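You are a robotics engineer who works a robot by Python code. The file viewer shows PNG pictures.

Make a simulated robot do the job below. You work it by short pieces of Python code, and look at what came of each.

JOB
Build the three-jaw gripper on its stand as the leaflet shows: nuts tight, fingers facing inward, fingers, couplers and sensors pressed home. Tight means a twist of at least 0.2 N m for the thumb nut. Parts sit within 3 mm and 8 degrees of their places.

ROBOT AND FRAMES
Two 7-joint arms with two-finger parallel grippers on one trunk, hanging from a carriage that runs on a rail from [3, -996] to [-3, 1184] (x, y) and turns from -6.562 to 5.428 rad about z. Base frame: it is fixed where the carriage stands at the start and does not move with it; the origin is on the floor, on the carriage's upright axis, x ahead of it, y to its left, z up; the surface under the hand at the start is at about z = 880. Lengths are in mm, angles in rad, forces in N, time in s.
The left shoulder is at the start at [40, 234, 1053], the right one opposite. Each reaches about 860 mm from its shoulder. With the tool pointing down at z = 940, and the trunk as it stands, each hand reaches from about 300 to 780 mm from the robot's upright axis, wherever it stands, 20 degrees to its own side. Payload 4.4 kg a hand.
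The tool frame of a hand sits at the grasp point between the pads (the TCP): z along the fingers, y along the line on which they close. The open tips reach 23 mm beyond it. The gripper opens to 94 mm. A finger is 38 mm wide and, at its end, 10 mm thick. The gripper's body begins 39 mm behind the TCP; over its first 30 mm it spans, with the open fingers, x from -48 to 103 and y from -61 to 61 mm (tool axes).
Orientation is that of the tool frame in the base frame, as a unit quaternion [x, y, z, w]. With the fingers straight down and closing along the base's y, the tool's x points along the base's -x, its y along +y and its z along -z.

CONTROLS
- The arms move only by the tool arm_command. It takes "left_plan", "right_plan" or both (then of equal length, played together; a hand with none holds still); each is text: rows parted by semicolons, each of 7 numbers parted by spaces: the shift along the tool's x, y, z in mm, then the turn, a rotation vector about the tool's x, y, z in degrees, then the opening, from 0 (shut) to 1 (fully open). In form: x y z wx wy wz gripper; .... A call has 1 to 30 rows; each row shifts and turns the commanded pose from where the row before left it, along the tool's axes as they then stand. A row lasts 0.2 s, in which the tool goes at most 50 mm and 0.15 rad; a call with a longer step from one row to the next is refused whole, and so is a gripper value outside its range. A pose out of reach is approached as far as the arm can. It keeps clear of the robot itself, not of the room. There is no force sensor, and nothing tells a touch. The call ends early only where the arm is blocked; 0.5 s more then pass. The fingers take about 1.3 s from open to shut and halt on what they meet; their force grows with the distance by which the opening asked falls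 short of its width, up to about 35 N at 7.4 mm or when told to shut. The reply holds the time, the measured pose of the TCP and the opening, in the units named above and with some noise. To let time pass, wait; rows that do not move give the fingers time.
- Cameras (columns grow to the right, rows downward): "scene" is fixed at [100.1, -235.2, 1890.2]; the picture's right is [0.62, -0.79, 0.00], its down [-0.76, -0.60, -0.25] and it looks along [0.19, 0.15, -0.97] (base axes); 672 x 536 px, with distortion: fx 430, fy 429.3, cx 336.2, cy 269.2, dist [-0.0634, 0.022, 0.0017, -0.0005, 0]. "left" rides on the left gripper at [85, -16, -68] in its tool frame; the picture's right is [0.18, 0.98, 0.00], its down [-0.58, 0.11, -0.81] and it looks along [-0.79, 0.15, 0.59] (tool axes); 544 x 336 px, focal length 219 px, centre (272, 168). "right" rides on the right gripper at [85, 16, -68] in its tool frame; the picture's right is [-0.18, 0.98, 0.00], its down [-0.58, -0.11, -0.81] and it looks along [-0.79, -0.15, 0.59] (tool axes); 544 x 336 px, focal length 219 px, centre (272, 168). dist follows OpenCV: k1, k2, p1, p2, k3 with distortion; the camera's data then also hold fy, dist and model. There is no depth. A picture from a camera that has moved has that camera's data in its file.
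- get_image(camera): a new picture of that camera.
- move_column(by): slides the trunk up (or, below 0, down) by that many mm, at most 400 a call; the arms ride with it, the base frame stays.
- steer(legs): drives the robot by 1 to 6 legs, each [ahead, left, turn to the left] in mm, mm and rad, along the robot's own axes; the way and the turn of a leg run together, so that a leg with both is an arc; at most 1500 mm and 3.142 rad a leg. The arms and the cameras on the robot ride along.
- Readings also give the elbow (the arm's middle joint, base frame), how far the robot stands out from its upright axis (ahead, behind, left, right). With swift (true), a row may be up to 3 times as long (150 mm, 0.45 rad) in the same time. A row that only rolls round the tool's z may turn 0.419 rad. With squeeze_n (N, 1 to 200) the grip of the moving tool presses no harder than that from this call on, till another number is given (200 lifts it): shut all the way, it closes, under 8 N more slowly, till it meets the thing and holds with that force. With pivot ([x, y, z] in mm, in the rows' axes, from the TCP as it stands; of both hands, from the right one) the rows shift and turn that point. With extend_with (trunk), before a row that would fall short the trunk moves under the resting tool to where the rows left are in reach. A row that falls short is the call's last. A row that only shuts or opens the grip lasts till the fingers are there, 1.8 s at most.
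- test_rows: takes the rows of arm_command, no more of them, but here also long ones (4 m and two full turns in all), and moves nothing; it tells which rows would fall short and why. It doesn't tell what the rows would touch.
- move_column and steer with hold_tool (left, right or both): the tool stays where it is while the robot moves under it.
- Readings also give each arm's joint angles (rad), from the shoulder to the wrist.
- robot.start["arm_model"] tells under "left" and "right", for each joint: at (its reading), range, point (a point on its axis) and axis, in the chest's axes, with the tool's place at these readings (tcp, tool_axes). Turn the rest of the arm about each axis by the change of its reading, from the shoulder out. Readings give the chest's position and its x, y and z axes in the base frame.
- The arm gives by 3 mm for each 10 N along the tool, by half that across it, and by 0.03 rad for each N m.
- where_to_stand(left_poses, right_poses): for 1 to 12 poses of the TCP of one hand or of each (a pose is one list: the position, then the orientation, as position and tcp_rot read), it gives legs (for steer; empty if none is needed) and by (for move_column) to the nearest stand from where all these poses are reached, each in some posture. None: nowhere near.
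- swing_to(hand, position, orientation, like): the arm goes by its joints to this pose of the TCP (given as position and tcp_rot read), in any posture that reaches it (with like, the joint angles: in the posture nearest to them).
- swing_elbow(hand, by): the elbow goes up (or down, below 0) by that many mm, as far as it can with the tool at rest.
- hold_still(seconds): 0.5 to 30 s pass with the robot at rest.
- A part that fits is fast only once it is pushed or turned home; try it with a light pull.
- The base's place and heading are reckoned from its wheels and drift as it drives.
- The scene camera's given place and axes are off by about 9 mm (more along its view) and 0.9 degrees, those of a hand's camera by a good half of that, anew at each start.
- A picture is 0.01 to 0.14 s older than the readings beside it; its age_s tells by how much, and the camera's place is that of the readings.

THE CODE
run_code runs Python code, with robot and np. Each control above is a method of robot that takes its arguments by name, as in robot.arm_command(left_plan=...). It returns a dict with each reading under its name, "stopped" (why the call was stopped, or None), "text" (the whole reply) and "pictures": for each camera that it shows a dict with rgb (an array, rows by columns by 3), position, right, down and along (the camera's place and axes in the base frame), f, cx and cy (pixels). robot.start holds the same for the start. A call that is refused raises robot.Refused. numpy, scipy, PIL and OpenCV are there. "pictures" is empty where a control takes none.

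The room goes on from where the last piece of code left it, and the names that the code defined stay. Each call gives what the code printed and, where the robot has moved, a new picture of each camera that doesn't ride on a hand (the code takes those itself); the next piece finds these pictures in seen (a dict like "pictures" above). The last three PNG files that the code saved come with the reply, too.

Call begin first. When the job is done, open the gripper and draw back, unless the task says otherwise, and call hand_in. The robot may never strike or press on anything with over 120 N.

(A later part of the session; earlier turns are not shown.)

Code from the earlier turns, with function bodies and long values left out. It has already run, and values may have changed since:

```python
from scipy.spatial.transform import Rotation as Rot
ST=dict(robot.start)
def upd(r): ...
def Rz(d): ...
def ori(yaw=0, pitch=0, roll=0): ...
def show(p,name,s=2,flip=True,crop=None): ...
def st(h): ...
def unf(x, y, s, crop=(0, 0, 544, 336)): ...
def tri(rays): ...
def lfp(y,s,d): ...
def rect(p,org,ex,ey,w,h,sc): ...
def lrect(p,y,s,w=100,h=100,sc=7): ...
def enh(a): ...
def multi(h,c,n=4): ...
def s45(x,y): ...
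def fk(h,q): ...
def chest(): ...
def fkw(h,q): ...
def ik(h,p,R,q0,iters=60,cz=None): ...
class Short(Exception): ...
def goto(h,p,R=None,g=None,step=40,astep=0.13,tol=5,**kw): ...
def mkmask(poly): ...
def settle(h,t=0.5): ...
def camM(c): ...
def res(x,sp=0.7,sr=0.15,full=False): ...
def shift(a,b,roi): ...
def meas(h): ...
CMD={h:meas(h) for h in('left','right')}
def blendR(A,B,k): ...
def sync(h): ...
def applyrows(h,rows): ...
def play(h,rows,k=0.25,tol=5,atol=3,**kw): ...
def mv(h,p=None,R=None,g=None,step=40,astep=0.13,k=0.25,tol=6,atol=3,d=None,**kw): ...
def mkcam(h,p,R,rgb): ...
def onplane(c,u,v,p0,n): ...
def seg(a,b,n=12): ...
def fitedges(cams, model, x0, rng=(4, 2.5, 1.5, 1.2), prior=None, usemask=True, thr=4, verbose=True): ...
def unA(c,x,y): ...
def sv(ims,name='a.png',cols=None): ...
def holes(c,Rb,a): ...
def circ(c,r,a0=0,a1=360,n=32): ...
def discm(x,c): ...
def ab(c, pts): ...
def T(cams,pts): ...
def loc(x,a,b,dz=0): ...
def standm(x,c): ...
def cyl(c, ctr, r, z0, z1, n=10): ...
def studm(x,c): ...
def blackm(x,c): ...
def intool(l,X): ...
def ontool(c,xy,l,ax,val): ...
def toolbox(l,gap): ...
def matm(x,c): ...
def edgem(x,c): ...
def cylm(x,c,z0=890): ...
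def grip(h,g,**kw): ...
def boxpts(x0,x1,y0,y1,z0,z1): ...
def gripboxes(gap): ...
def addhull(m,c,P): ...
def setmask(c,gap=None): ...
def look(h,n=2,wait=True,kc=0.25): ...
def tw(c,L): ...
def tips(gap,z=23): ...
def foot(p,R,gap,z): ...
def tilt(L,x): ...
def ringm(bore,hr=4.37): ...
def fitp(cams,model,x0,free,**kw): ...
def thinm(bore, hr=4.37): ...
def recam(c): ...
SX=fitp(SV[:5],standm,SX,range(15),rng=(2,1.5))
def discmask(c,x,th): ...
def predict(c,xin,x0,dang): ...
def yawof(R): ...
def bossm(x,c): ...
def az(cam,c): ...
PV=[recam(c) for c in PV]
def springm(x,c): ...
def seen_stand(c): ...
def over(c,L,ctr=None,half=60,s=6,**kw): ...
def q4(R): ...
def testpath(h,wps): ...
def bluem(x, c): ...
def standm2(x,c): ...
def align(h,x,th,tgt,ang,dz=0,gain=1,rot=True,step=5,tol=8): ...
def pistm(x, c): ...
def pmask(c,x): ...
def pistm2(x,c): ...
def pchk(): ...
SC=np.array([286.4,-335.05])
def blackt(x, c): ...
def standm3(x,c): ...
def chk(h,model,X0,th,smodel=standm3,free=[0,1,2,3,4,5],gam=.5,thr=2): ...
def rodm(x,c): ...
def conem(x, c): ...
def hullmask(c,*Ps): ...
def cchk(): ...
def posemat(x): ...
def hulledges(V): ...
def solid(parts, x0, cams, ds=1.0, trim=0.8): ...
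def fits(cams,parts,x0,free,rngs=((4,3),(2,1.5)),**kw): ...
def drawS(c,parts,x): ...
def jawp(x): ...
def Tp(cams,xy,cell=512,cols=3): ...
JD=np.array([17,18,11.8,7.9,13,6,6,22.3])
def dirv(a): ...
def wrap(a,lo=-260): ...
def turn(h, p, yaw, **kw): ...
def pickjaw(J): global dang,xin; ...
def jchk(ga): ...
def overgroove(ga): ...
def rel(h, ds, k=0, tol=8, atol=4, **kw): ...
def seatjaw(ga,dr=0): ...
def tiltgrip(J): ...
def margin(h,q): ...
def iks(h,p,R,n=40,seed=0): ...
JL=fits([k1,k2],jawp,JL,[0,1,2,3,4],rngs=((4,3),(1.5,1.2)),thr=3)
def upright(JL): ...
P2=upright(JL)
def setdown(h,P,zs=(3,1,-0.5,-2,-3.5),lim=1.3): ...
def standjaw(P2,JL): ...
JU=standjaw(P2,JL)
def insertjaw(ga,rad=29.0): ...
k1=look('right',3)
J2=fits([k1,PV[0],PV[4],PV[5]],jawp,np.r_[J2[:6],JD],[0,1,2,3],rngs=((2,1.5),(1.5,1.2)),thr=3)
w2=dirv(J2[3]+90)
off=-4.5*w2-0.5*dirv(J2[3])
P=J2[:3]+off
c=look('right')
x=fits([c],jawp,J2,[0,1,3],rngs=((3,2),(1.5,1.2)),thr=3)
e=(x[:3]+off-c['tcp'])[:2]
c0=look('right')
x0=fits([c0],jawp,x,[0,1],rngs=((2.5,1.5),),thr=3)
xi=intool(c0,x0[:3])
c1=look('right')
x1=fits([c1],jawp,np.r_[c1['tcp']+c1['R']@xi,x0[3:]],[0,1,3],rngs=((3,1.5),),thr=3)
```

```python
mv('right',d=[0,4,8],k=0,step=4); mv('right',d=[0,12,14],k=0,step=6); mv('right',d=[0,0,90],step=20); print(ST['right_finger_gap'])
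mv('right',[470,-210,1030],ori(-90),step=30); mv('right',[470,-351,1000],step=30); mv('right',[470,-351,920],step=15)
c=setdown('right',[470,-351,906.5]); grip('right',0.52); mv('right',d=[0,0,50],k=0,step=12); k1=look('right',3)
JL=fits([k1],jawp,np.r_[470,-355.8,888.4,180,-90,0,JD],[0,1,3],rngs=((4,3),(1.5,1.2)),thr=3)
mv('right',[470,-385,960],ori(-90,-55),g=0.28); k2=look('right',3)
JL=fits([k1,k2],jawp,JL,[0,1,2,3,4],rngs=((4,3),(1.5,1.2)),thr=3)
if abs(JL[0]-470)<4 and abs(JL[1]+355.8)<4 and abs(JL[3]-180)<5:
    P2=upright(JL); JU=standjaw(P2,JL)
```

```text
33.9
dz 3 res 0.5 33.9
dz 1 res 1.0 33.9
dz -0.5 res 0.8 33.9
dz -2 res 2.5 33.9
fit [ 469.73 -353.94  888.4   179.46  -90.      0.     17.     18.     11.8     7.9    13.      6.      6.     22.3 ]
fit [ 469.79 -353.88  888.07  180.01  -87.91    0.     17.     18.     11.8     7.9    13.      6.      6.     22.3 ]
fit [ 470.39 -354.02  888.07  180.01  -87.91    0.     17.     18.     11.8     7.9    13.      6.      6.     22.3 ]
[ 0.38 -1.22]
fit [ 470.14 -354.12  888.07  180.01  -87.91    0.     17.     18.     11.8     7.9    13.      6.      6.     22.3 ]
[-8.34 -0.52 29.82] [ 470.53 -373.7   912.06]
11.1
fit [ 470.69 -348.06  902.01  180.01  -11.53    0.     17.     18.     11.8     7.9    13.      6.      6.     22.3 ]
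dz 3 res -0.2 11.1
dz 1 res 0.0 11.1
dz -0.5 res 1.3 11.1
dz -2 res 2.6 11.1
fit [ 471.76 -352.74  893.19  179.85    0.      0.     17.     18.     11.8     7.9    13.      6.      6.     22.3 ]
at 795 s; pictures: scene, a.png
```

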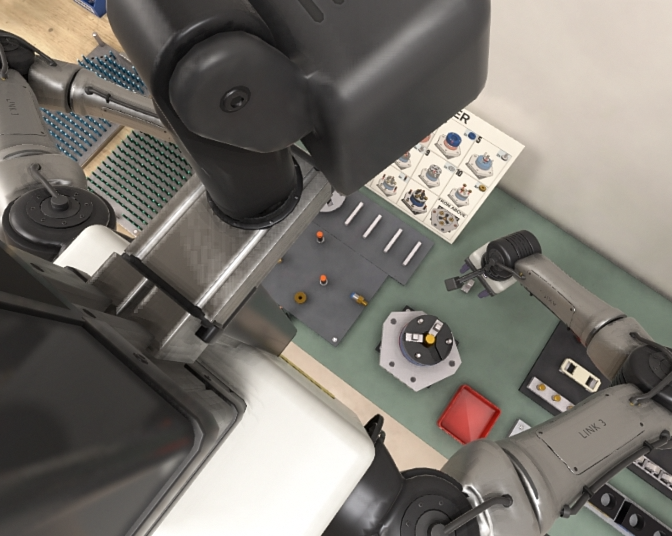

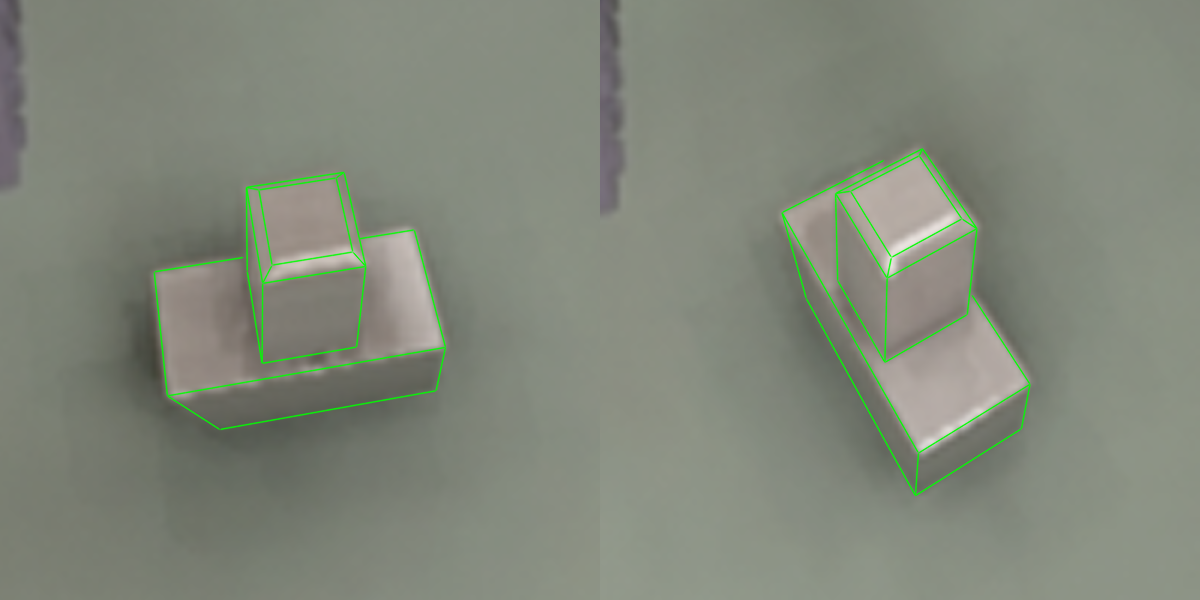

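```python
_jchk=jchk
def jchk(ga):
    c,x,e,im=_jchk(ga); return c,x,e+[0,0.4,0],im
JU[2]=893.6
i0=pickjaw(JU); overgroove(240); st('right'); e=insertjaw(240); seatjaw(240,np.clip(29-e[0],-1,1))
```

```text
fit [ 472.21 -353.27  893.6   180.84    0.      0.     17.     18.     11.8     7.9    13.      6.      6.     22.3 ]
[ 1.02 -0.25]
fit [ 471.58 -352.39  893.6   180.84    0.      0.     17.     18.     11.8     7.9    13.      6.      6.     22.3 ]
[-3.43 -0.4  28.98]
11.3
fit [ 471.57 -352.46  919.04  180.83    0.      0.     17.     18.     11.8     7.9    13.      6.      6.     22.3 ]
[-3.46  0.   28.98] 11.3
right [ 271.8 -362.8 1040.6] z [ 0.    0.01 -1.  ] y [-0.87  0.5  -0.  ] gap 11.3 q [1.29, 0.888, -2.215, 2.32, -2.36, 1.126, -2.52] el [273.8, -649.8, 1361.6]
radial 30.16 tang 0.58 dang -0.08 top 1012.8 [ 288.01 -333.56  996.5   180.27] [ 0.46 -0.17 -0.3 ]
radial 29.29 tang -0.38 dang -0.44 top 1012.7 [ 287.73 -334.63  996.5   180.54] [ 0.04 -0.83 -0.37]
radial 29.77 tang -0.62 dang -0.21 top 1008.7 [ 287.53 -334.32  996.5   180.38] [-0.69 -0.84  0.4 ]
radial 28.60 tang 0.08 dang -0.34 top 1000.3 [ 287.43 -334.07  996.5   180.47] [ 0.06 -0.6   0.06]
radial 28.66 tang 0.08 dang -0.29 top 997.6 [ 287.58 -334.08  996.5   180.49] [ 0.2  -0.63 -0.17]
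radial 28.43 tang -0.18 dang -0.71 top 995.9 [ 287.45 -334.53  996.5   180.9 ] [ 0.14 -0.88 -0.41]
radial 28.34 tang -0.11 dang -0.80 top 995.4 [ 287.37 -334.54  996.5   180.99] [ 0.24 -0.88  0.6 ]
fit [ 286.92 -334.66  996.5   179.95    0.      0.  ]
fit [ 272.62 -359.67  996.5   240.58    0.      0.     17.     18.     11.8     7.9    13.      6.      6.     22.3 ]
radial 28.81700006100962 0.11651982953270457
at 819 s; pictures: scene, a.png
```

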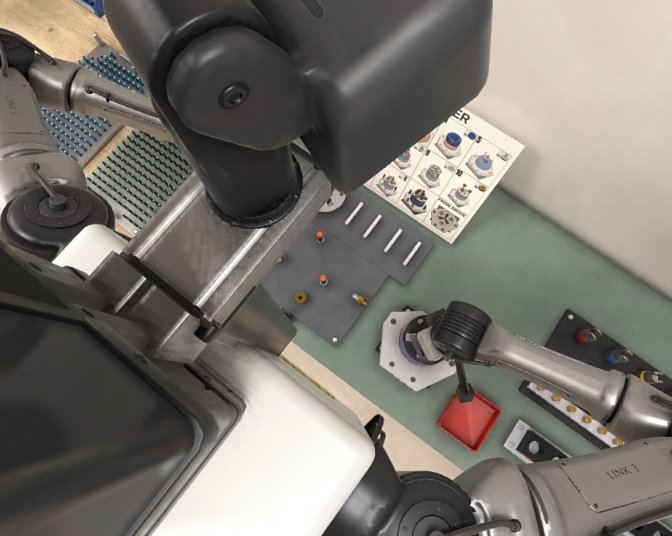

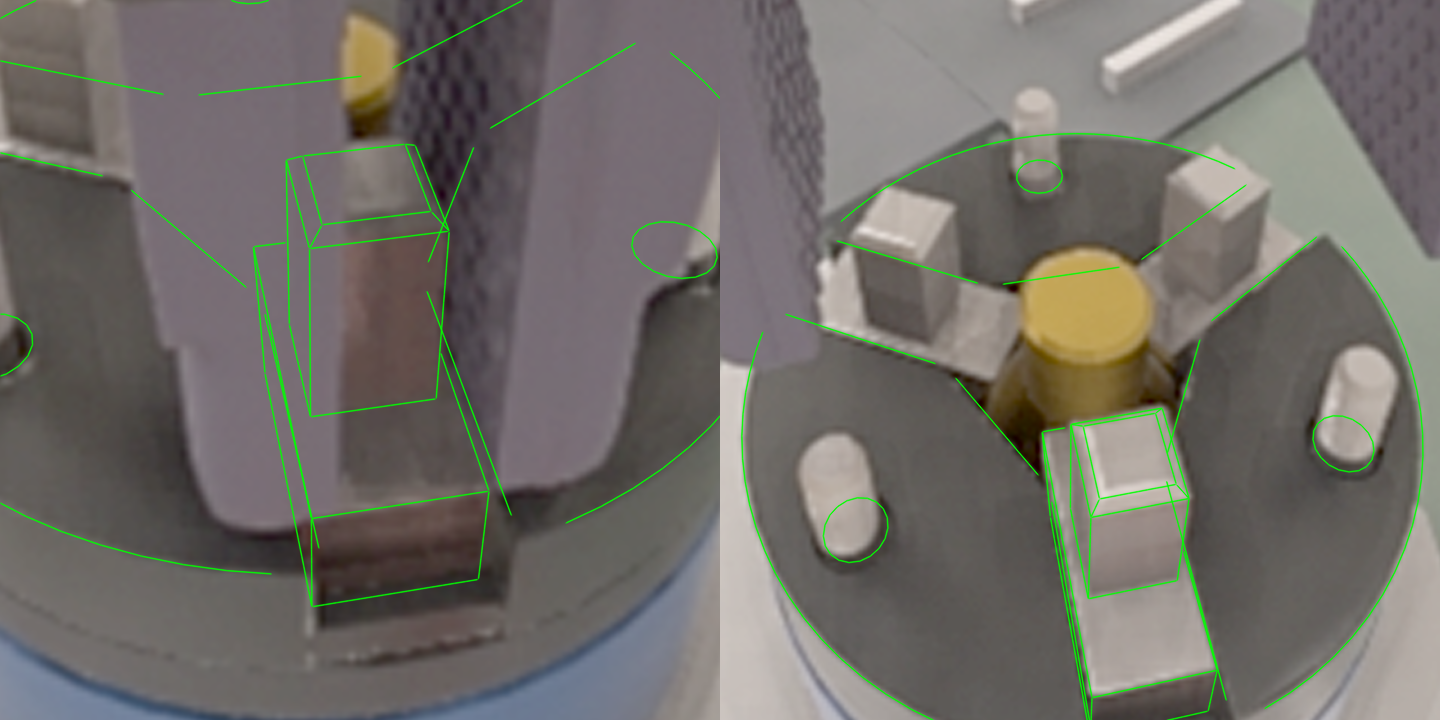

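```python
mv('left',[300,300,1120],ori(0,0))
print(testpath('right',[([350,-150,1070],ori(0)),([413,65,1000],ori(0)),([413,65,920],ori(0))]))
mv('right',[350,-150,1070],ori(0),g=1); mv('right',[440,65,1000],ori(0,-10)); g1=look('right',3); mv('right',[409,65,965],ori(0)); g2=look('right',3); st('right')
def coverm(x,c):
    # cx cy ztop ang tx ty | Rout rc hr w0 w1 wh
    C=np.array(x[:3]); a=az(c,C); D=np.linalg.norm(c['position'][:2]-C[:2]); b=np.degrees(np.arccos(min(52.2/D,.999)))
    L=[circ(C,x[6],a+b,a+360-b,80),circ(C-[0,0,x[12]],x[6],a-b*.8,a+b*.8,30)]
    for hh,r,n in [(C,x[7],24)]+[(q,x[8],12) for q in holes(x,41,x[3])]:
        a=az(c,hh); L.append(circ(hh,r,a-80,a+80,n))
    for k in range(3):
        y=[x[0],x[1],x[2],x[3]-180+120*k]; P=[loc(y,x[9],x[11]),loc(y,x[9],-x[11]),loc(y,x[10],-x[11]),loc(y,x[10],x[11])]
        y0=[0,0,0,x0ang-180+120*k]
        for i,nr in enumerate([(-1,0),(0,-1),(1,0),(0,1)]):
            if loc(y0,*nr)@dirv(a0cam(c))>-0.2: L.append(seg(P[i]+.1*(P[(i+1)%4]-P[i]),P[i]+.9*(P[(i+1)%4]-P[i]),8))
    return tilt(L,x)
x0ang=180
def a0cam(c): return np.degrees(np.arctan2(c['R'][1,0],c['R'][0,0]))
VX=fitp([g1,g2],coverm,[455.3,65,906.6,180.3,0,0,52.1,11,5,21,39,7,5],[0,1,2,3,6,7,8,9,10,11,12],rng=(3,2,1.5))
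sv([over(c,coverm(VX,c),half=(90,80),s=4.3) for c in (g1,g2)])
```

```text
every row is in reach
right [407.8  66.4 964.6] z [-0.  0. -1.] y [0. 1. 0.] gap 93.7 q [0.986, -0.33, -1.831, 0.908, -1.995, 1.204, -1.763] el [326.9, -223.9, 1255.9]
fit [455.23  65.07 907.13 180.11   0.     0.    52.24  10.77   4.86  19.46  38.62   6.99   5.28]
at 826 s; pictures: scene, a.png
```

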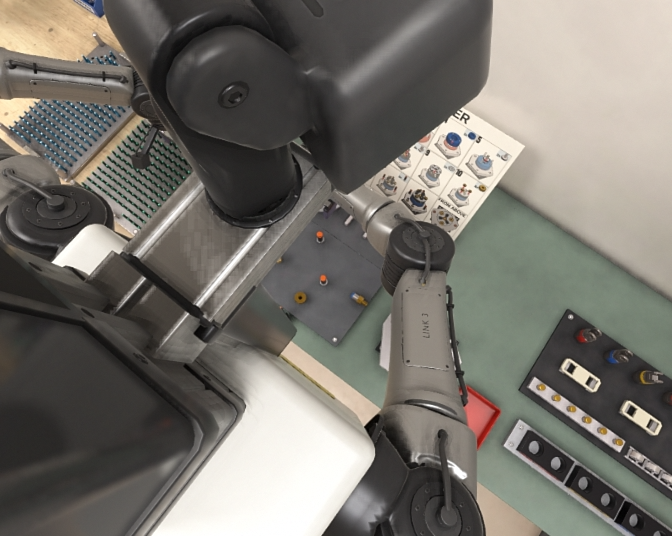

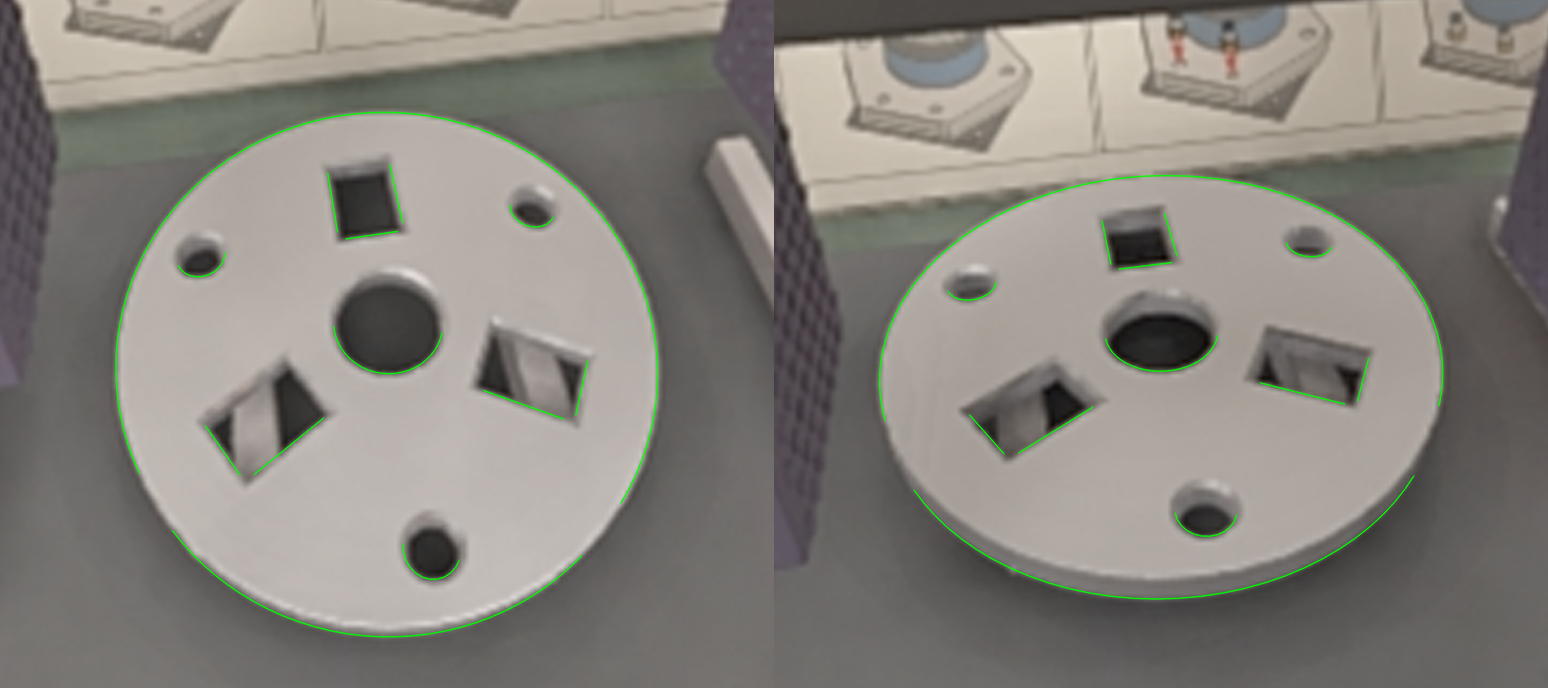

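```python
mv('right',[407,65.1,940],step=12); c=look('right'); x=fitp([c],coverm,VX,[0,1],rng=(3,1.5),verbose=False); e=x[:2]-c['tcp'][:2]; print(e)
mv('right',d=[0,e[1]*.7,919.5-CMD['right'][0][2]],k=0,step=6); mv('right',d=[6.5,0,0],k=0,step=1.5)
c=look('right'); x=fitp([c],coverm,VX,[0,1,3],rng=(3,1.5),verbose=False); print(x[:4],intool(c,x[:3]),c['gap'])
print(grip('right',0,squeeze_n=200)); upd(robot.hold_still(seconds=1)); c1=look('right'); x1=fitp([c1],coverm,x,[0,1,2,3,4,5],rng=(4,3,1.5),verbose=False); print(x1[:6],intool(c1,x1[:3]),c1['gap'])
if c1['gap']>80:
    mv('right',d=[0,0,5],k=0,step=2); upd(robot.hold_still(seconds=3)); c2=look('right'); x2=fitp([c2],coverm,x1+np.r_[0,0,4,np.zeros(10)],[0,1,2,3,4,5],rng=(5,3,1.5),verbose=False); print(x2[:6],intool(c2,x2[:3]),c2['gap'])
else: c2,x2=c1,x1
sv([over(q,coverm(y,q),ctr=(272,140),half=(150,80),s=2.7) for q,y in((c,x),(c2,x2))])
```

```text
[47.3  -0.54]
[454.91  65.11 907.13 180.34] [-44.34   0.46  11.24] 93.7
63.8
[450.38  65.55 909.59 180.95  -3.87   2.92] [-39.5    1.56   9.42] 63.8
at 834 s; pictures: scene, a.png
```

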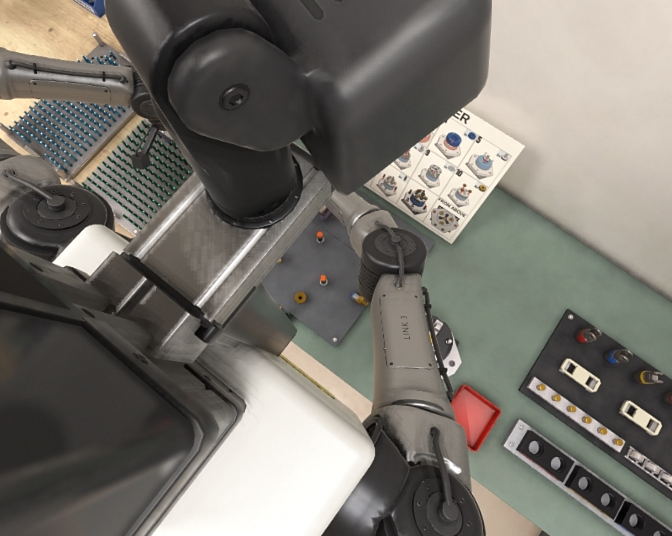

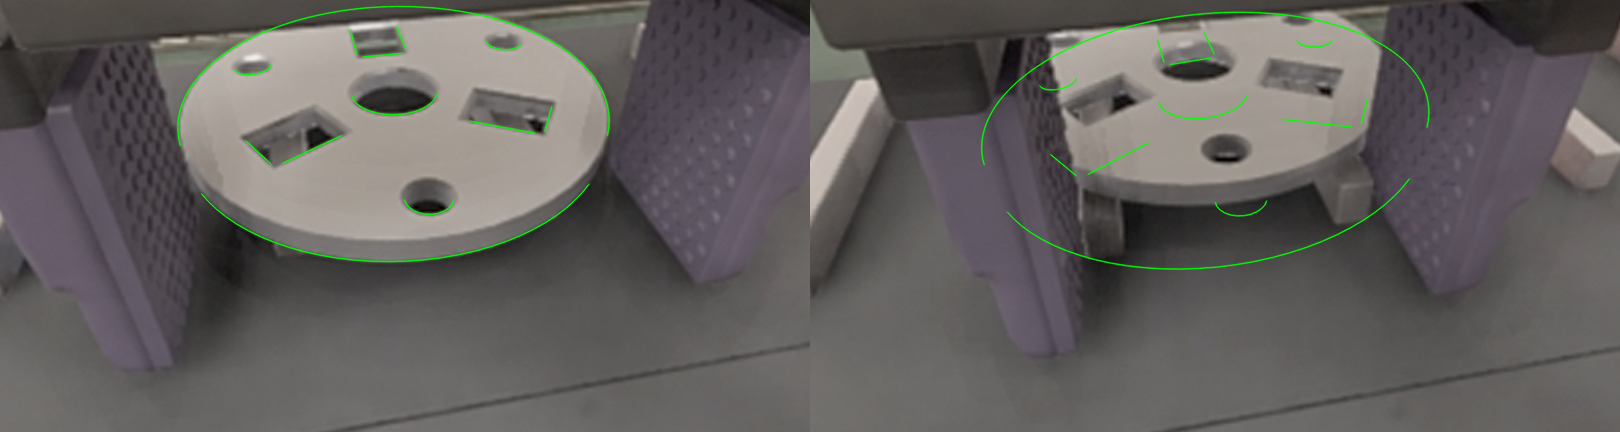

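```python
print(grip('right',1)); mv('right',d=[0,0,50],k=0,step=10); mv('right',[455,65,985],ori(0,-10)); g1=look('right',3); mv('right',[465,65,985],ori(-60,-10)); g2=look('right',3)
print(T([g1],[(272,250)]) if 0 else '')
best=None
for x0 in(468,473,478):
    x=fitp([g1,g2],coverm,np.r_[x0,VX[1:]],[0,1,3],rng=(6,4,2,1.5))
sv([over(c,coverm(x,c),half=(100,90),s=4) for c in (g1,g2)])
```

```text
93.8
time: 837.2
left_position: [300.4, 301.5, 1119.4]
left_tcp_rot: [0.001, 1.0, -0.001, -0.001]
left_finger_gap: 75.5
left_joint angles: [1.014, 1.587, -1.597, 2.225, 1.197, -1.114, 0.735]
left_elbow: [66.3, 471.3, 1436.7]
right_position: [446.3, 61.9, 982.9]
right_tcp_rot: [0.001, 0.997, 0.001, -0.079]
right_finger_gap: 93.8
right_joint angles: [0.953, -0.407, -1.573, 0.614, -1.969, 1.335, -2.08]
right_elbow: [310.9, -196.4, 1259.2]
right hand out of reach, approached as far as the arm can: row 2 (row 2: joint 2 at its end (1 is at the shoulder); short by 5.0 mm and 0.017 rad)
right joints allow a turn about the tool's z of: [1.396, -0.873]
trunk travel left (down, up): [-587.0, 183.0]
robot x, y, heading: [3.8, -138.8, -0.011]
stands out: [528.0, 94.0, 679.0, 310.0]
chest position: [0.5, -137.8, 1451.5]
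chest axes: [[1.0, -0.0093, 0.0001], [0.0093, 1.0, -0.0002], [-0.0001, 0.0002, 1.0]] 
cmd [455.  65. 985.]
Traceback (most recent call last):
  File "code92", line 2, in <module>
    print(grip('right',1)); mv('right',d=[0,0,50],k=0,step=10); mv('right',[455,65,985],ori(0,-10)); g1=look('right',3); mv('right',[465,65,985],ori(-60,-10)); g2=look('right',3)
                                                                ~~^^^^^^^^^^^^^^^^^^^^^^^^^^^^^^^^^
  File "code24", line 28, in mv
    return play(h,mkrows(p0,R0,np.array(p,float),R,g,step,astep),k,tol,atol,**kw)
  File "code24", line 19, in play
    raise Short('%s off by %.1f mm %.1f deg'%(h,e,ea))
Short: right off by 9.0 mm 1.0 deg
at 837 s; pictures: scene
```

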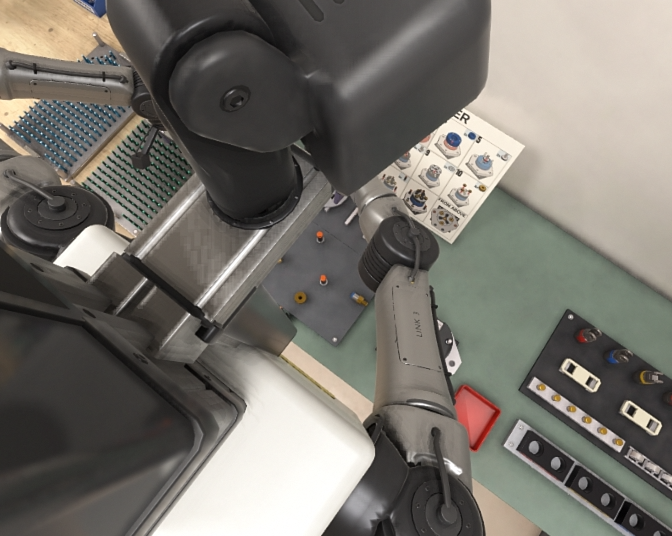

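```python
g1=look('right',3)
for x0 in(473,478,483):
    x=fitp([g1],coverm,np.r_[x0,VX[1:]],[0,1,3],rng=(6,4,2,1.5))
sv([over(g1,coverm(x,g1),half=(150,100),s=4)])
```

```text
fit [470.95  63.64 907.13 180.95   0.     0.    52.24  10.77   4.86  19.46  38.62   6.99   5.28]
fit [470.96  63.65 907.13 180.95   0.     0.    52.24  10.77   4.86  19.46  38.62   6.99   5.28]
fit [479.08  64.58 907.13 181.09   0.     0.    52.24  10.77   4.86  19.46  38.62   6.99   5.28]
at 838 s; pictures: scene, a.png
```

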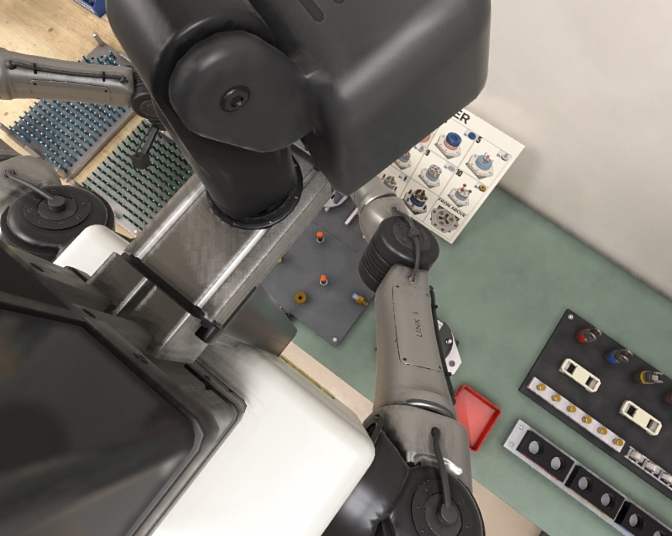

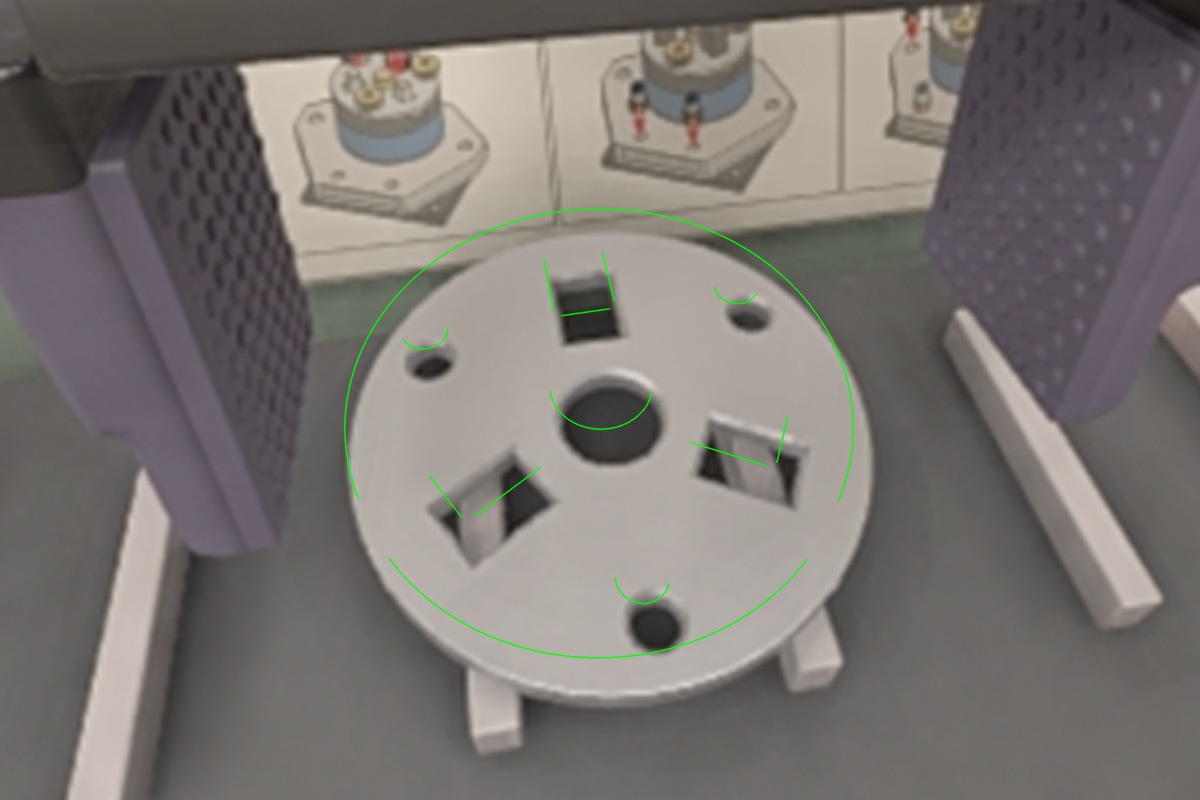

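```python
VX[:4]=[470.96,63.65,907.1,180.95]
RC=ori(-30+0.95,-45); CORN=np.array([-19,0,23.])
def cgrip(x,z): return np.r_[x[:2]+45.0*dirv(x[3]+60)[:2],z]-RC@CORN
P=cgrip(VX,902); print(P)
wp=[([420,10,1010],ori(-15,-10)),(P+[0,0,60],RC),(P,RC),(P+[0,0,130],RC),([400,-200,1100],RC),(cgrip(np.r_[SC,0,180.2],1060),RC),(cgrip(np.r_[SC,0,180.2],1019),RC)]
t=testpath('right',wp); print(t)
if t.startswith('every'):
    mv('right',[420,10,1010],ori(-15,-10),g=0.215); mv('right',P+[0,0,60],RC); g1=look('right',3); mv('right',P+[0,0,12],step=12); g2=look('right',3); st('right')
    x=fitp([g1,g2],coverm,VX,[0,1,2,3],rng=(4,2,1.5)); x2=fitp([g2],coverm,x,[0,1],rng=(2,1.5))
    def cfoot(c,z,gap):
        o=c['tcp']+c['R']@CORN; o[2]=z; y=c['R'][:,1]; t=np.cross([0,0,1],y)
        return [np.array([o+s*y*a+t*b for a,b in[(gap/2,-5),(gap/2,5),(gap/2+10,5),(gap/2+10,-5),(gap/2,-5)]]) for s in(1,-1)]
    sv([over(c,coverm(x,c)+cfoot(c,907,c['gap']),half=(110,100),s=3.6) for c in (g1,g2)]); print(g2['tcp']-cgrip(x2,902))
```

```text
[451.58  22.94 931.7 ]
right hand would fall short: row 4, 5 (row 4: joint 2 at its end (1 is at the shoulder); short by 59.0 mm and 0.035 rad; another posture of the arm reaches the last pose; with extend_with the robot looks for a place from which the rows are in reach)
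at 838 s; pictures: scene
```

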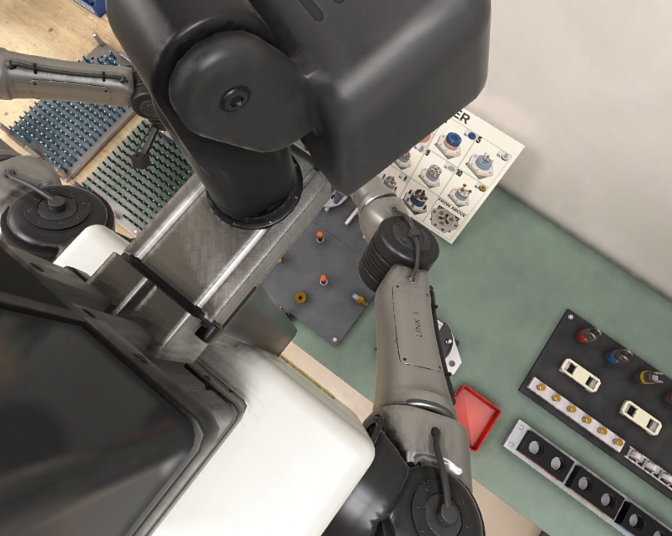

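```python
mv('right',[400,-30,1050],ori(-15,-10),g=0.215); mv('left',[400,330,1150],ori(0,0))
r=upd(robot.move_column(by=-140,hold_tool='both')); sync('left'); sync('right'); print(r['chest position'],r['stopped']); st('left'); st('right')
wp=[(P+[0,0,60],RC),(P,RC),(P+[0,0,130],RC),([400,-200,1100],RC),(cgrip(np.r_[SC,0,180.2],1060),RC),(cgrip(np.r_[SC,0,180.2],1019),RC)]
t=testpath('right',wp); print(t)
if t.startswith('every'):
    mv('right',P+[0,0,60],RC); g1=look('right',3); mv('right',P+[0,0,12],step=12); g2=look('right',3); st('right')
    x=fitp([g1,g2],coverm,VX,[0,1,2,3],rng=(4,2,1.5)); x2=fitp([g2],coverm,x,[0,1],rng=(2,1.5))
    def cfoot(c,z,gap):
        o=c['tcp']+c['R']@CORN; o[2]=z; y=c['R'][:,1]; t=np.cross([0,0,1],y)
        return [np.array([o+s*y*a+t*b for a,b in[(gap/2,-5),(gap/2,5),(gap/2+10,5),(gap/2+10,-5),(gap/2,-5)]]) for s in(1,-1)]
    sv([over(c,coverm(x,c)+cfoot(c,907,c['gap']),half=(110,100),s=3.6) for c in (g1,g2)]); print(g2['tcp']-cgrip(x2,902))
```

```text
[0.7, -136.5, 1312.1] None
left [ 400.8  329.5 1151.8] z [-0. -0. -1.] y [ 0.  1. -0.] gap 75.5 q [1.349, 1.496, -1.33, 2.023, 1.566, -1.597, 0.534] el [108.8, 466.0, 1308.0]
right [ 401.4  -30.2 1051. ] z [-0.17  0.04 -0.98] y [ 0.26  0.97 -0.  ] gap 20.8 q [1.129, 0.03, -1.361, 1.644, -1.834, 1.742, -1.34] el [381.5, -358.4, 1157.4]
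every row is in reach
right [452.   21.8 943.8] z [-0.62  0.34 -0.71] y [0.48 0.88 0.  ] gap 20.8 q [0.953, -0.182, -1.211, 0.84, -1.55, 1.595, -1.731] el [342.7, -279.2, 1109.2]
fit [471.78  63.81 908.03 180.38   0.     0.    52.24  10.77   4.86  19.46  38.62   6.99   5.28]
fit [472.07  63.75 908.03 180.38   0.     0.    52.24  10.77   4.86  19.46  38.62   6.99   5.28]
[ 0.05 -0.33 12.79]
at 847 s; pictures: scene, a.png
```

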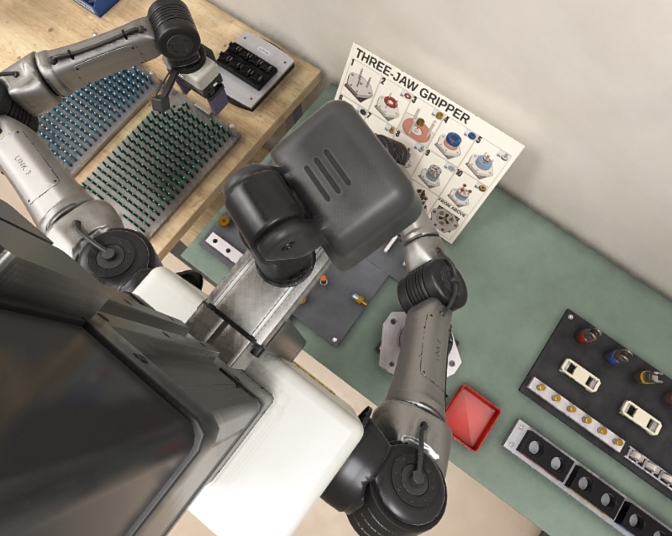

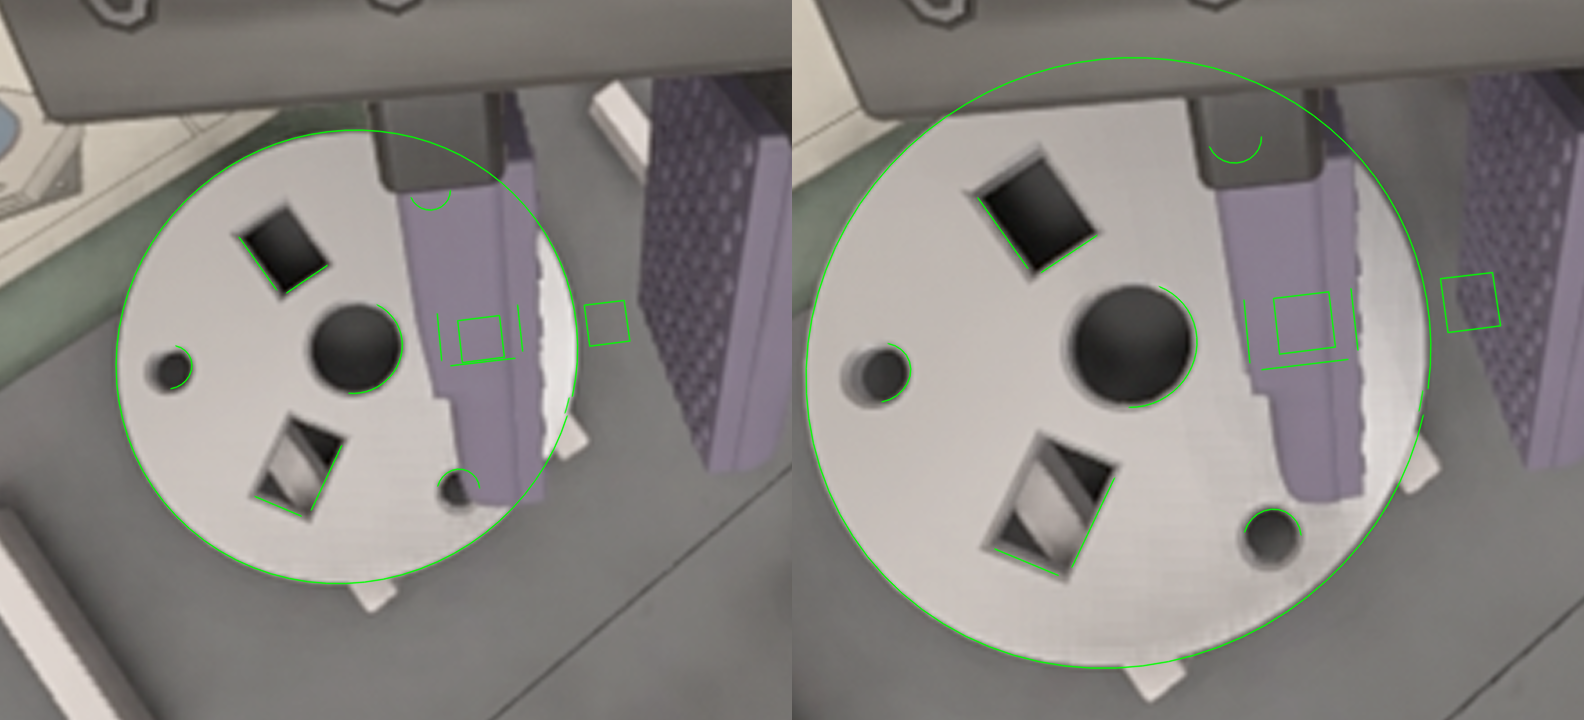

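```python
VX=x; Q=CMD['right'][0].copy()+[0,0.3,0]
for z in(936,933.5,932,930.5,929,927.5):
    mv('right',[Q[0],Q[1],z],k=0,step=3); c=look('right'); xx=fitp([c],coverm,VX,[0,1,2],rng=(2,1.5),verbose=False); r=c['tcp'][2]-z
    print(z,'res %.1f'%r,'corner depth %.1f'%(xx[2]-(c['tcp']+c['R']@CORN)[2]),(c['tcp']-cgrip(xx,902))[:2],xx[:3])
    if r>1.7: break
mv('right',d=[0,0,max(r-1,0)],k=0)
print(grip('right',0,squeeze_n=200)); c1=look('right'); x1=fitp([c1],coverm,xx,[0,1,2,3,4,5],rng=(4,3,1.5),verbose=False); print(x1[:6],intool(c1,x1[:3]),c1['gap'])
if c1['gap']>9:
    mv('right',d=[0,0,6],k=0,step=2); upd(robot.hold_still(seconds=3)); c2=look('right'); x2=fitp([c2],coverm,x1+np.r_[0,0,5,np.zeros(10)],[0,1,2,3,4,5],rng=(5,3,1.5),verbose=False); print(x2[:6],intool(c2,x2[:3]),c2['gap'])
else: c2,x2=c1,x1
sv([over(q,coverm(y,q),half=(110,100),s=3.6) for q,y in((c1,x1),(c2,x2))]); st('right')
```

```text
936 res 0.4 corner depth -0.1 [0.25 0.05] [471.52  64.43 906.58]
933.5 res 0.1 corner depth 2.9 [0.11 0.16] [472.15  63.57 906.79]
932 res 0.6 corner depth 3.9 [0.16 0.13] [471.81  63.75 906.75]
930.5 res 0.3 corner depth 5.5 [-0.54 -0.65] [471.84  63.92 906.59]
929 res 1.0 corner depth 6.0 [-0.28 -0.53] [471.72  63.86 906.31]
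927.5 res 3.1 corner depth 7.4 [0.07 0.43] [471.76  63.6  908.32]
12.5
[473.4   64.52 908.45 180.35  -0.48   0.54] [-14.15  44.87  17.53] 12.5
[472.25  63.8  912.46 180.3   -0.23   0.81] [-14.35  44.73  17.45] 12.5
right [452.8  23.4 933.9] z [-0.62  0.34 -0.71] y [ 0.48  0.88 -0.  ] gap 12.5 q [0.951, -0.199, -1.218, 0.792, -1.55, 1.588, -1.765] el [341.2, -271.7, 1111.0]
at 860 s; pictures: scene, a.png
```

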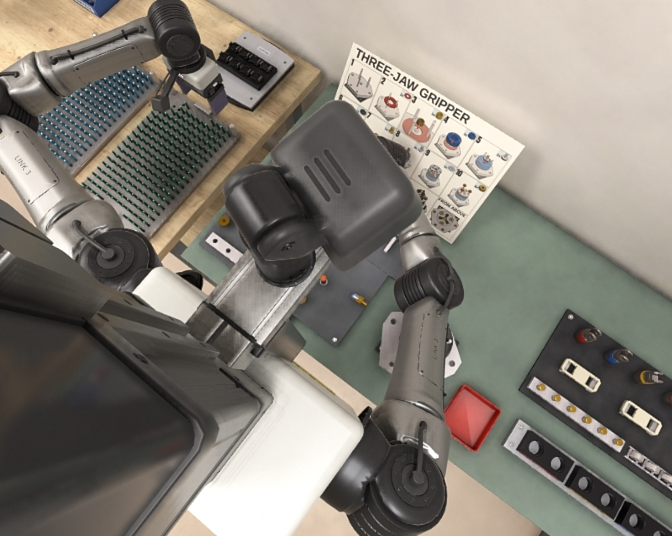

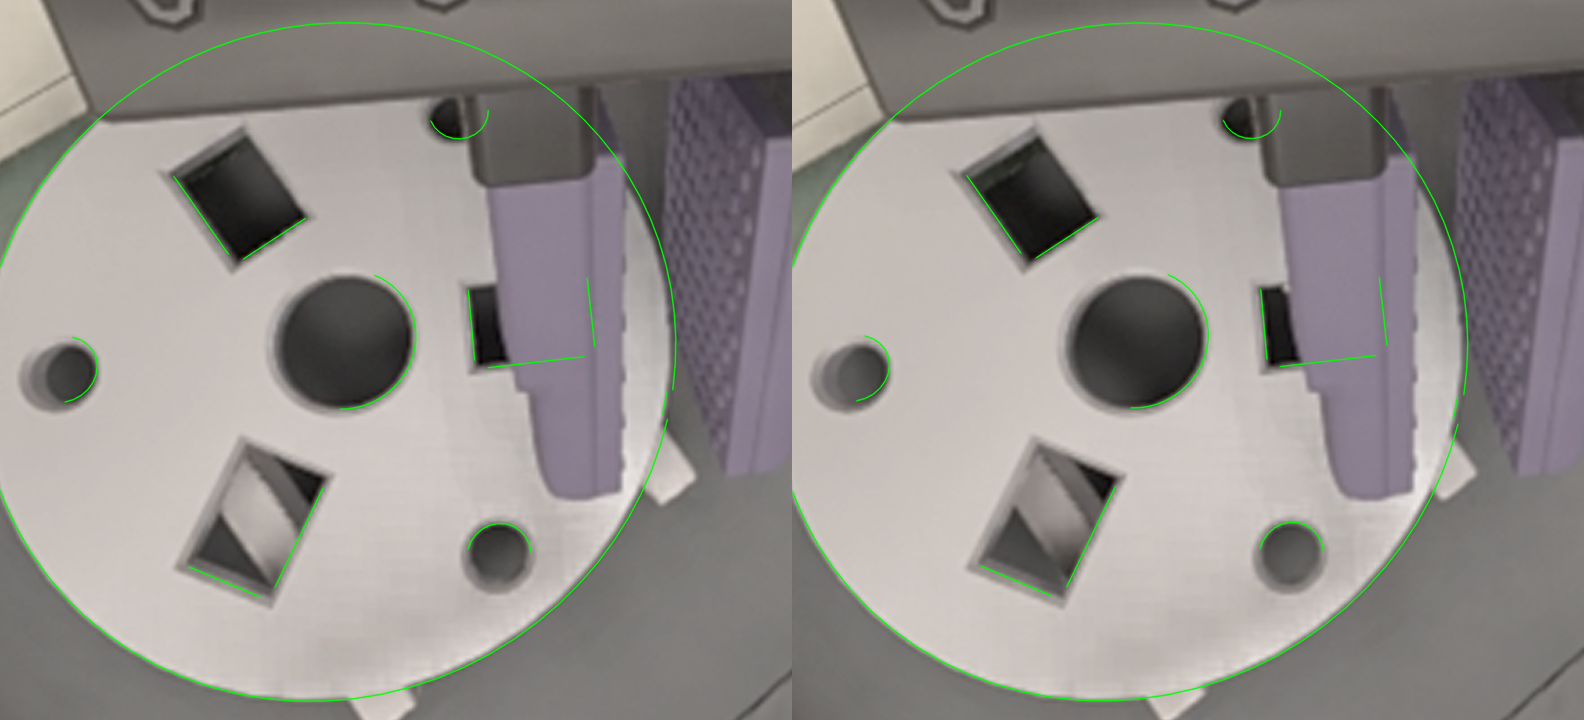

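```python
xin=intool(c2,x2[:3]); Rin=c2['R'].T@Rot.from_rotvec(np.radians([x2[4],x2[5],0])).as_matrix()@Rz(x2[3]-180)
def covpred(c):
    Rw=c['R']@Rin; z=Rw[:,2]; ax=np.cross([0,0,1],z); rv=ax/max(np.linalg.norm(ax),1e-9)*np.arccos(np.clip(z[2],-1,1)); R0=Rot.from_rotvec(rv).as_matrix().T@Rw
    return np.r_[c['tcp']+c['R']@xin,180+np.degrees(np.arctan2(R0[1,0],R0[0,0])),np.degrees(rv[:2]),VX[6:]]
def covchk():
    c=look('right'); x=fitp([c],coverm,covpred(c),range(6),rng=(3,1.5),verbose=False); print('cover',x[:6],'in',intool(c,x[:3]),'pred',covpred(c)[3:6],c['gap'],ST['right_elbow']); return c,x
mv('right',d=[-8,-5,35],step=10,k=0); covchk()
mv('right',[445,-120,975],step=20); covchk()
mv('right',[440,-260,1000],step=20); covchk()
mv('right',[440,-330,1085],step=20); c,x=covchk()
Pp=np.r_[SC,1060]-RC@xin; mv('right',Pp,step=15); c,x=covchk(); st('right')
sv([over(c,coverm(x,c),ctr=(272,110),half=(200,110),s=3.8)])
```

```text
cover [462.7   58.86 948.5  181.29  -0.99  -0.23] in [-14.1   44.92  18.04] pred [180.35  -0.24   0.81] 12.5 [346.1, -297.9, 1113.1]
cover [463.78 -79.73 950.71 181.23   0.54   0.17] in [-15.2   45.14  18.73] pred [180.33  -0.18   0.76] 12.5 [338.3, -428.9, 1085.7]
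cover [ 459.56 -219.06  975.06  181.76    0.12   -0.4 ] in [-15.25  45.45  19.31] pred [180.31  -0.2    0.75] 12.5 [308.7, -546.4, 1110.6]
cover [ 459.25 -288.04 1061.76  181.54    0.63   -0.44] in [-15.3   45.2   19.24] pred [180.26  -0.17   0.7 ] 12.5 [302.6, -607.3, 1180.8]
cover [ 285.4  -333.83 1057.91  182.04   -0.12   -0.52] in [-15.15  45.43  19.13] pred [180.34  -0.25   0.72] 12.5 [184.6, -702.6, 1208.7]
right [ 265.2 -375.8 1081.1] z [-0.62  0.34 -0.71] y [ 0.48  0.88 -0.  ] gap 12.5 q [0.878, 1.141, -1.15, 2.283, -1.136, 1.576, -1.562] el [184.6, -702.6, 1208.7]
at 871 s; pictures: scene, a.png
```

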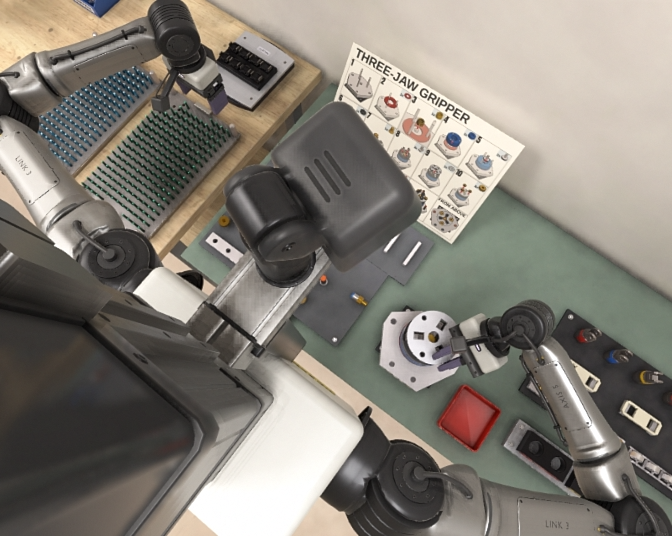

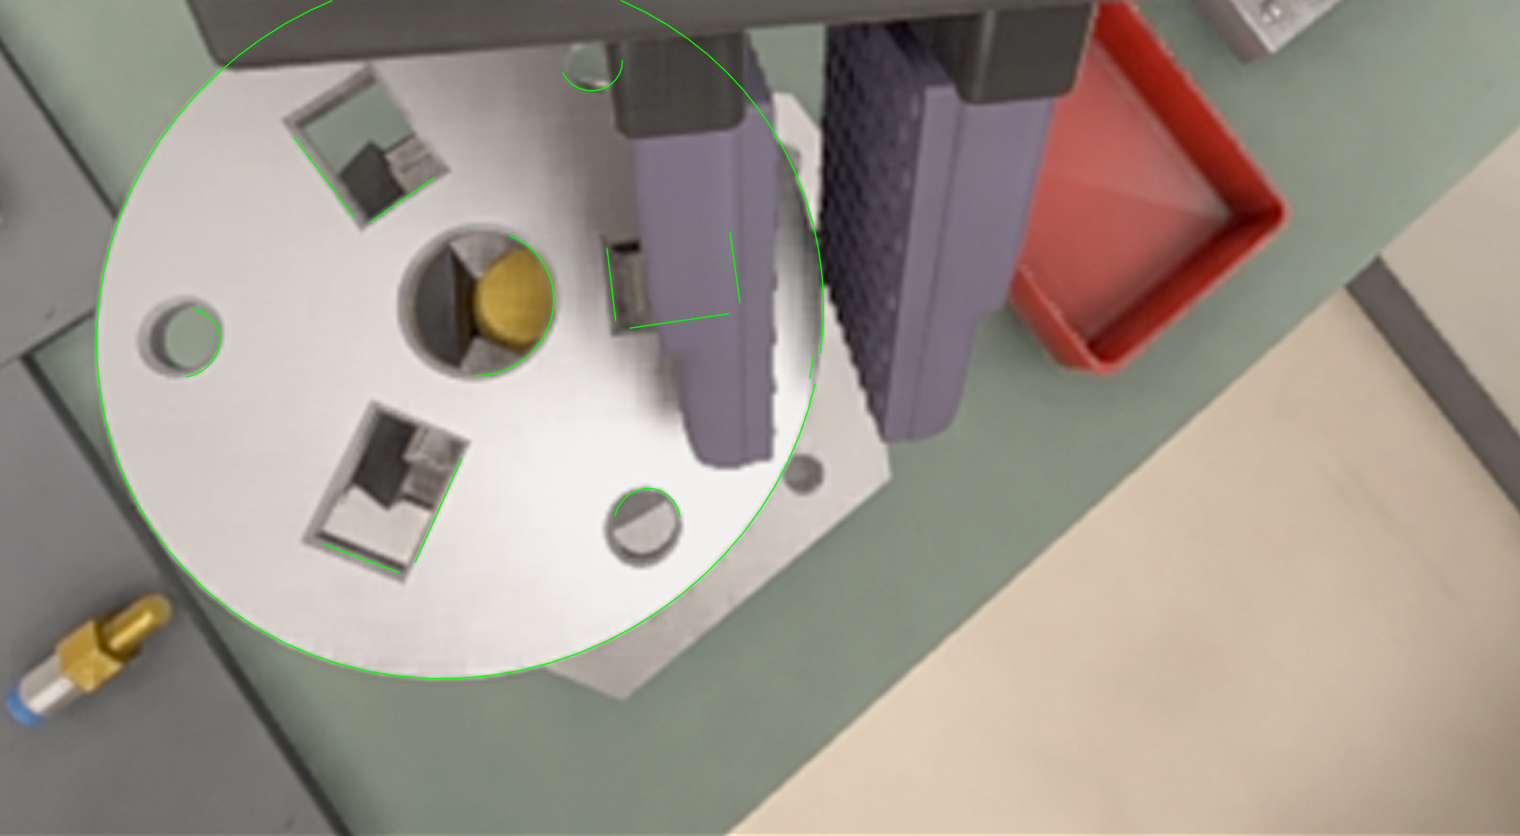

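```python
def setin(c,x):
    global xin,Rin
    xin=intool(c,x[:3]); Rin=c['R'].T@Rot.from_rotvec(np.radians([x[4],x[5],0])).as_matrix()@Rz(x[3]-180)
setin(c,x)
def stackm(s,c):
    L=[circ(q,2.7,n=16) for q in holes(np.r_[s[:2],1016.7],41,180.2)]+[circ([s[0]+1,s[1]-.8,1013.5],9)]
    for ga,r in((0,29.3),(120,29.3),(240,28.6)):
        y=[s[0]+.8,s[1],1018.7,ga+.3]; L.append(np.array([loc(y,r+a,b) for a,b in[(4.7,4.7),(4.7,-4.7),(-4.7,-4.7),(-4.7,4.7),(4.7,4.7)]]))
    return L
def covmove(tgt,ang,tiltdeg,gain=1):
    # tgt: where the cover's top centre shall be
    Rw=Rot.from_rotvec(np.radians(tiltdeg)*dirv(150)).as_matrix()@Rz(ang-180); R=Rw@Rin.T
    mv('right',np.array(tgt,float)-R@xin,R,k=0,step=5)
covmove([286.6,-335,1029],180.3,0); c,x=covchk()
s=fitp([discmask(c,x,6)],standm,SX,[0,1],rng=(3,2,1.5)); 
sv([over(c,coverm(x,c)+stackm(SC,c)+standm(SX,c),ctr=(320,120),half=(150,115),s=5)])
```

```text
cover [ 286.07 -334.86 1031.28  179.56   -1.42   -0.28] in [-13.97  44.97  18.27] pred [180.21  -0.13  -0.13] 12.5 [178.2, -700.5, 1192.8]
fit [ 286.6  -335.71  937.      0.25   77.88    6.24   78.37   28.17    5.37   58.55   40.35   15.35   94.17   95.19   48.07]
at 874 s; pictures: scene, a.png
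```

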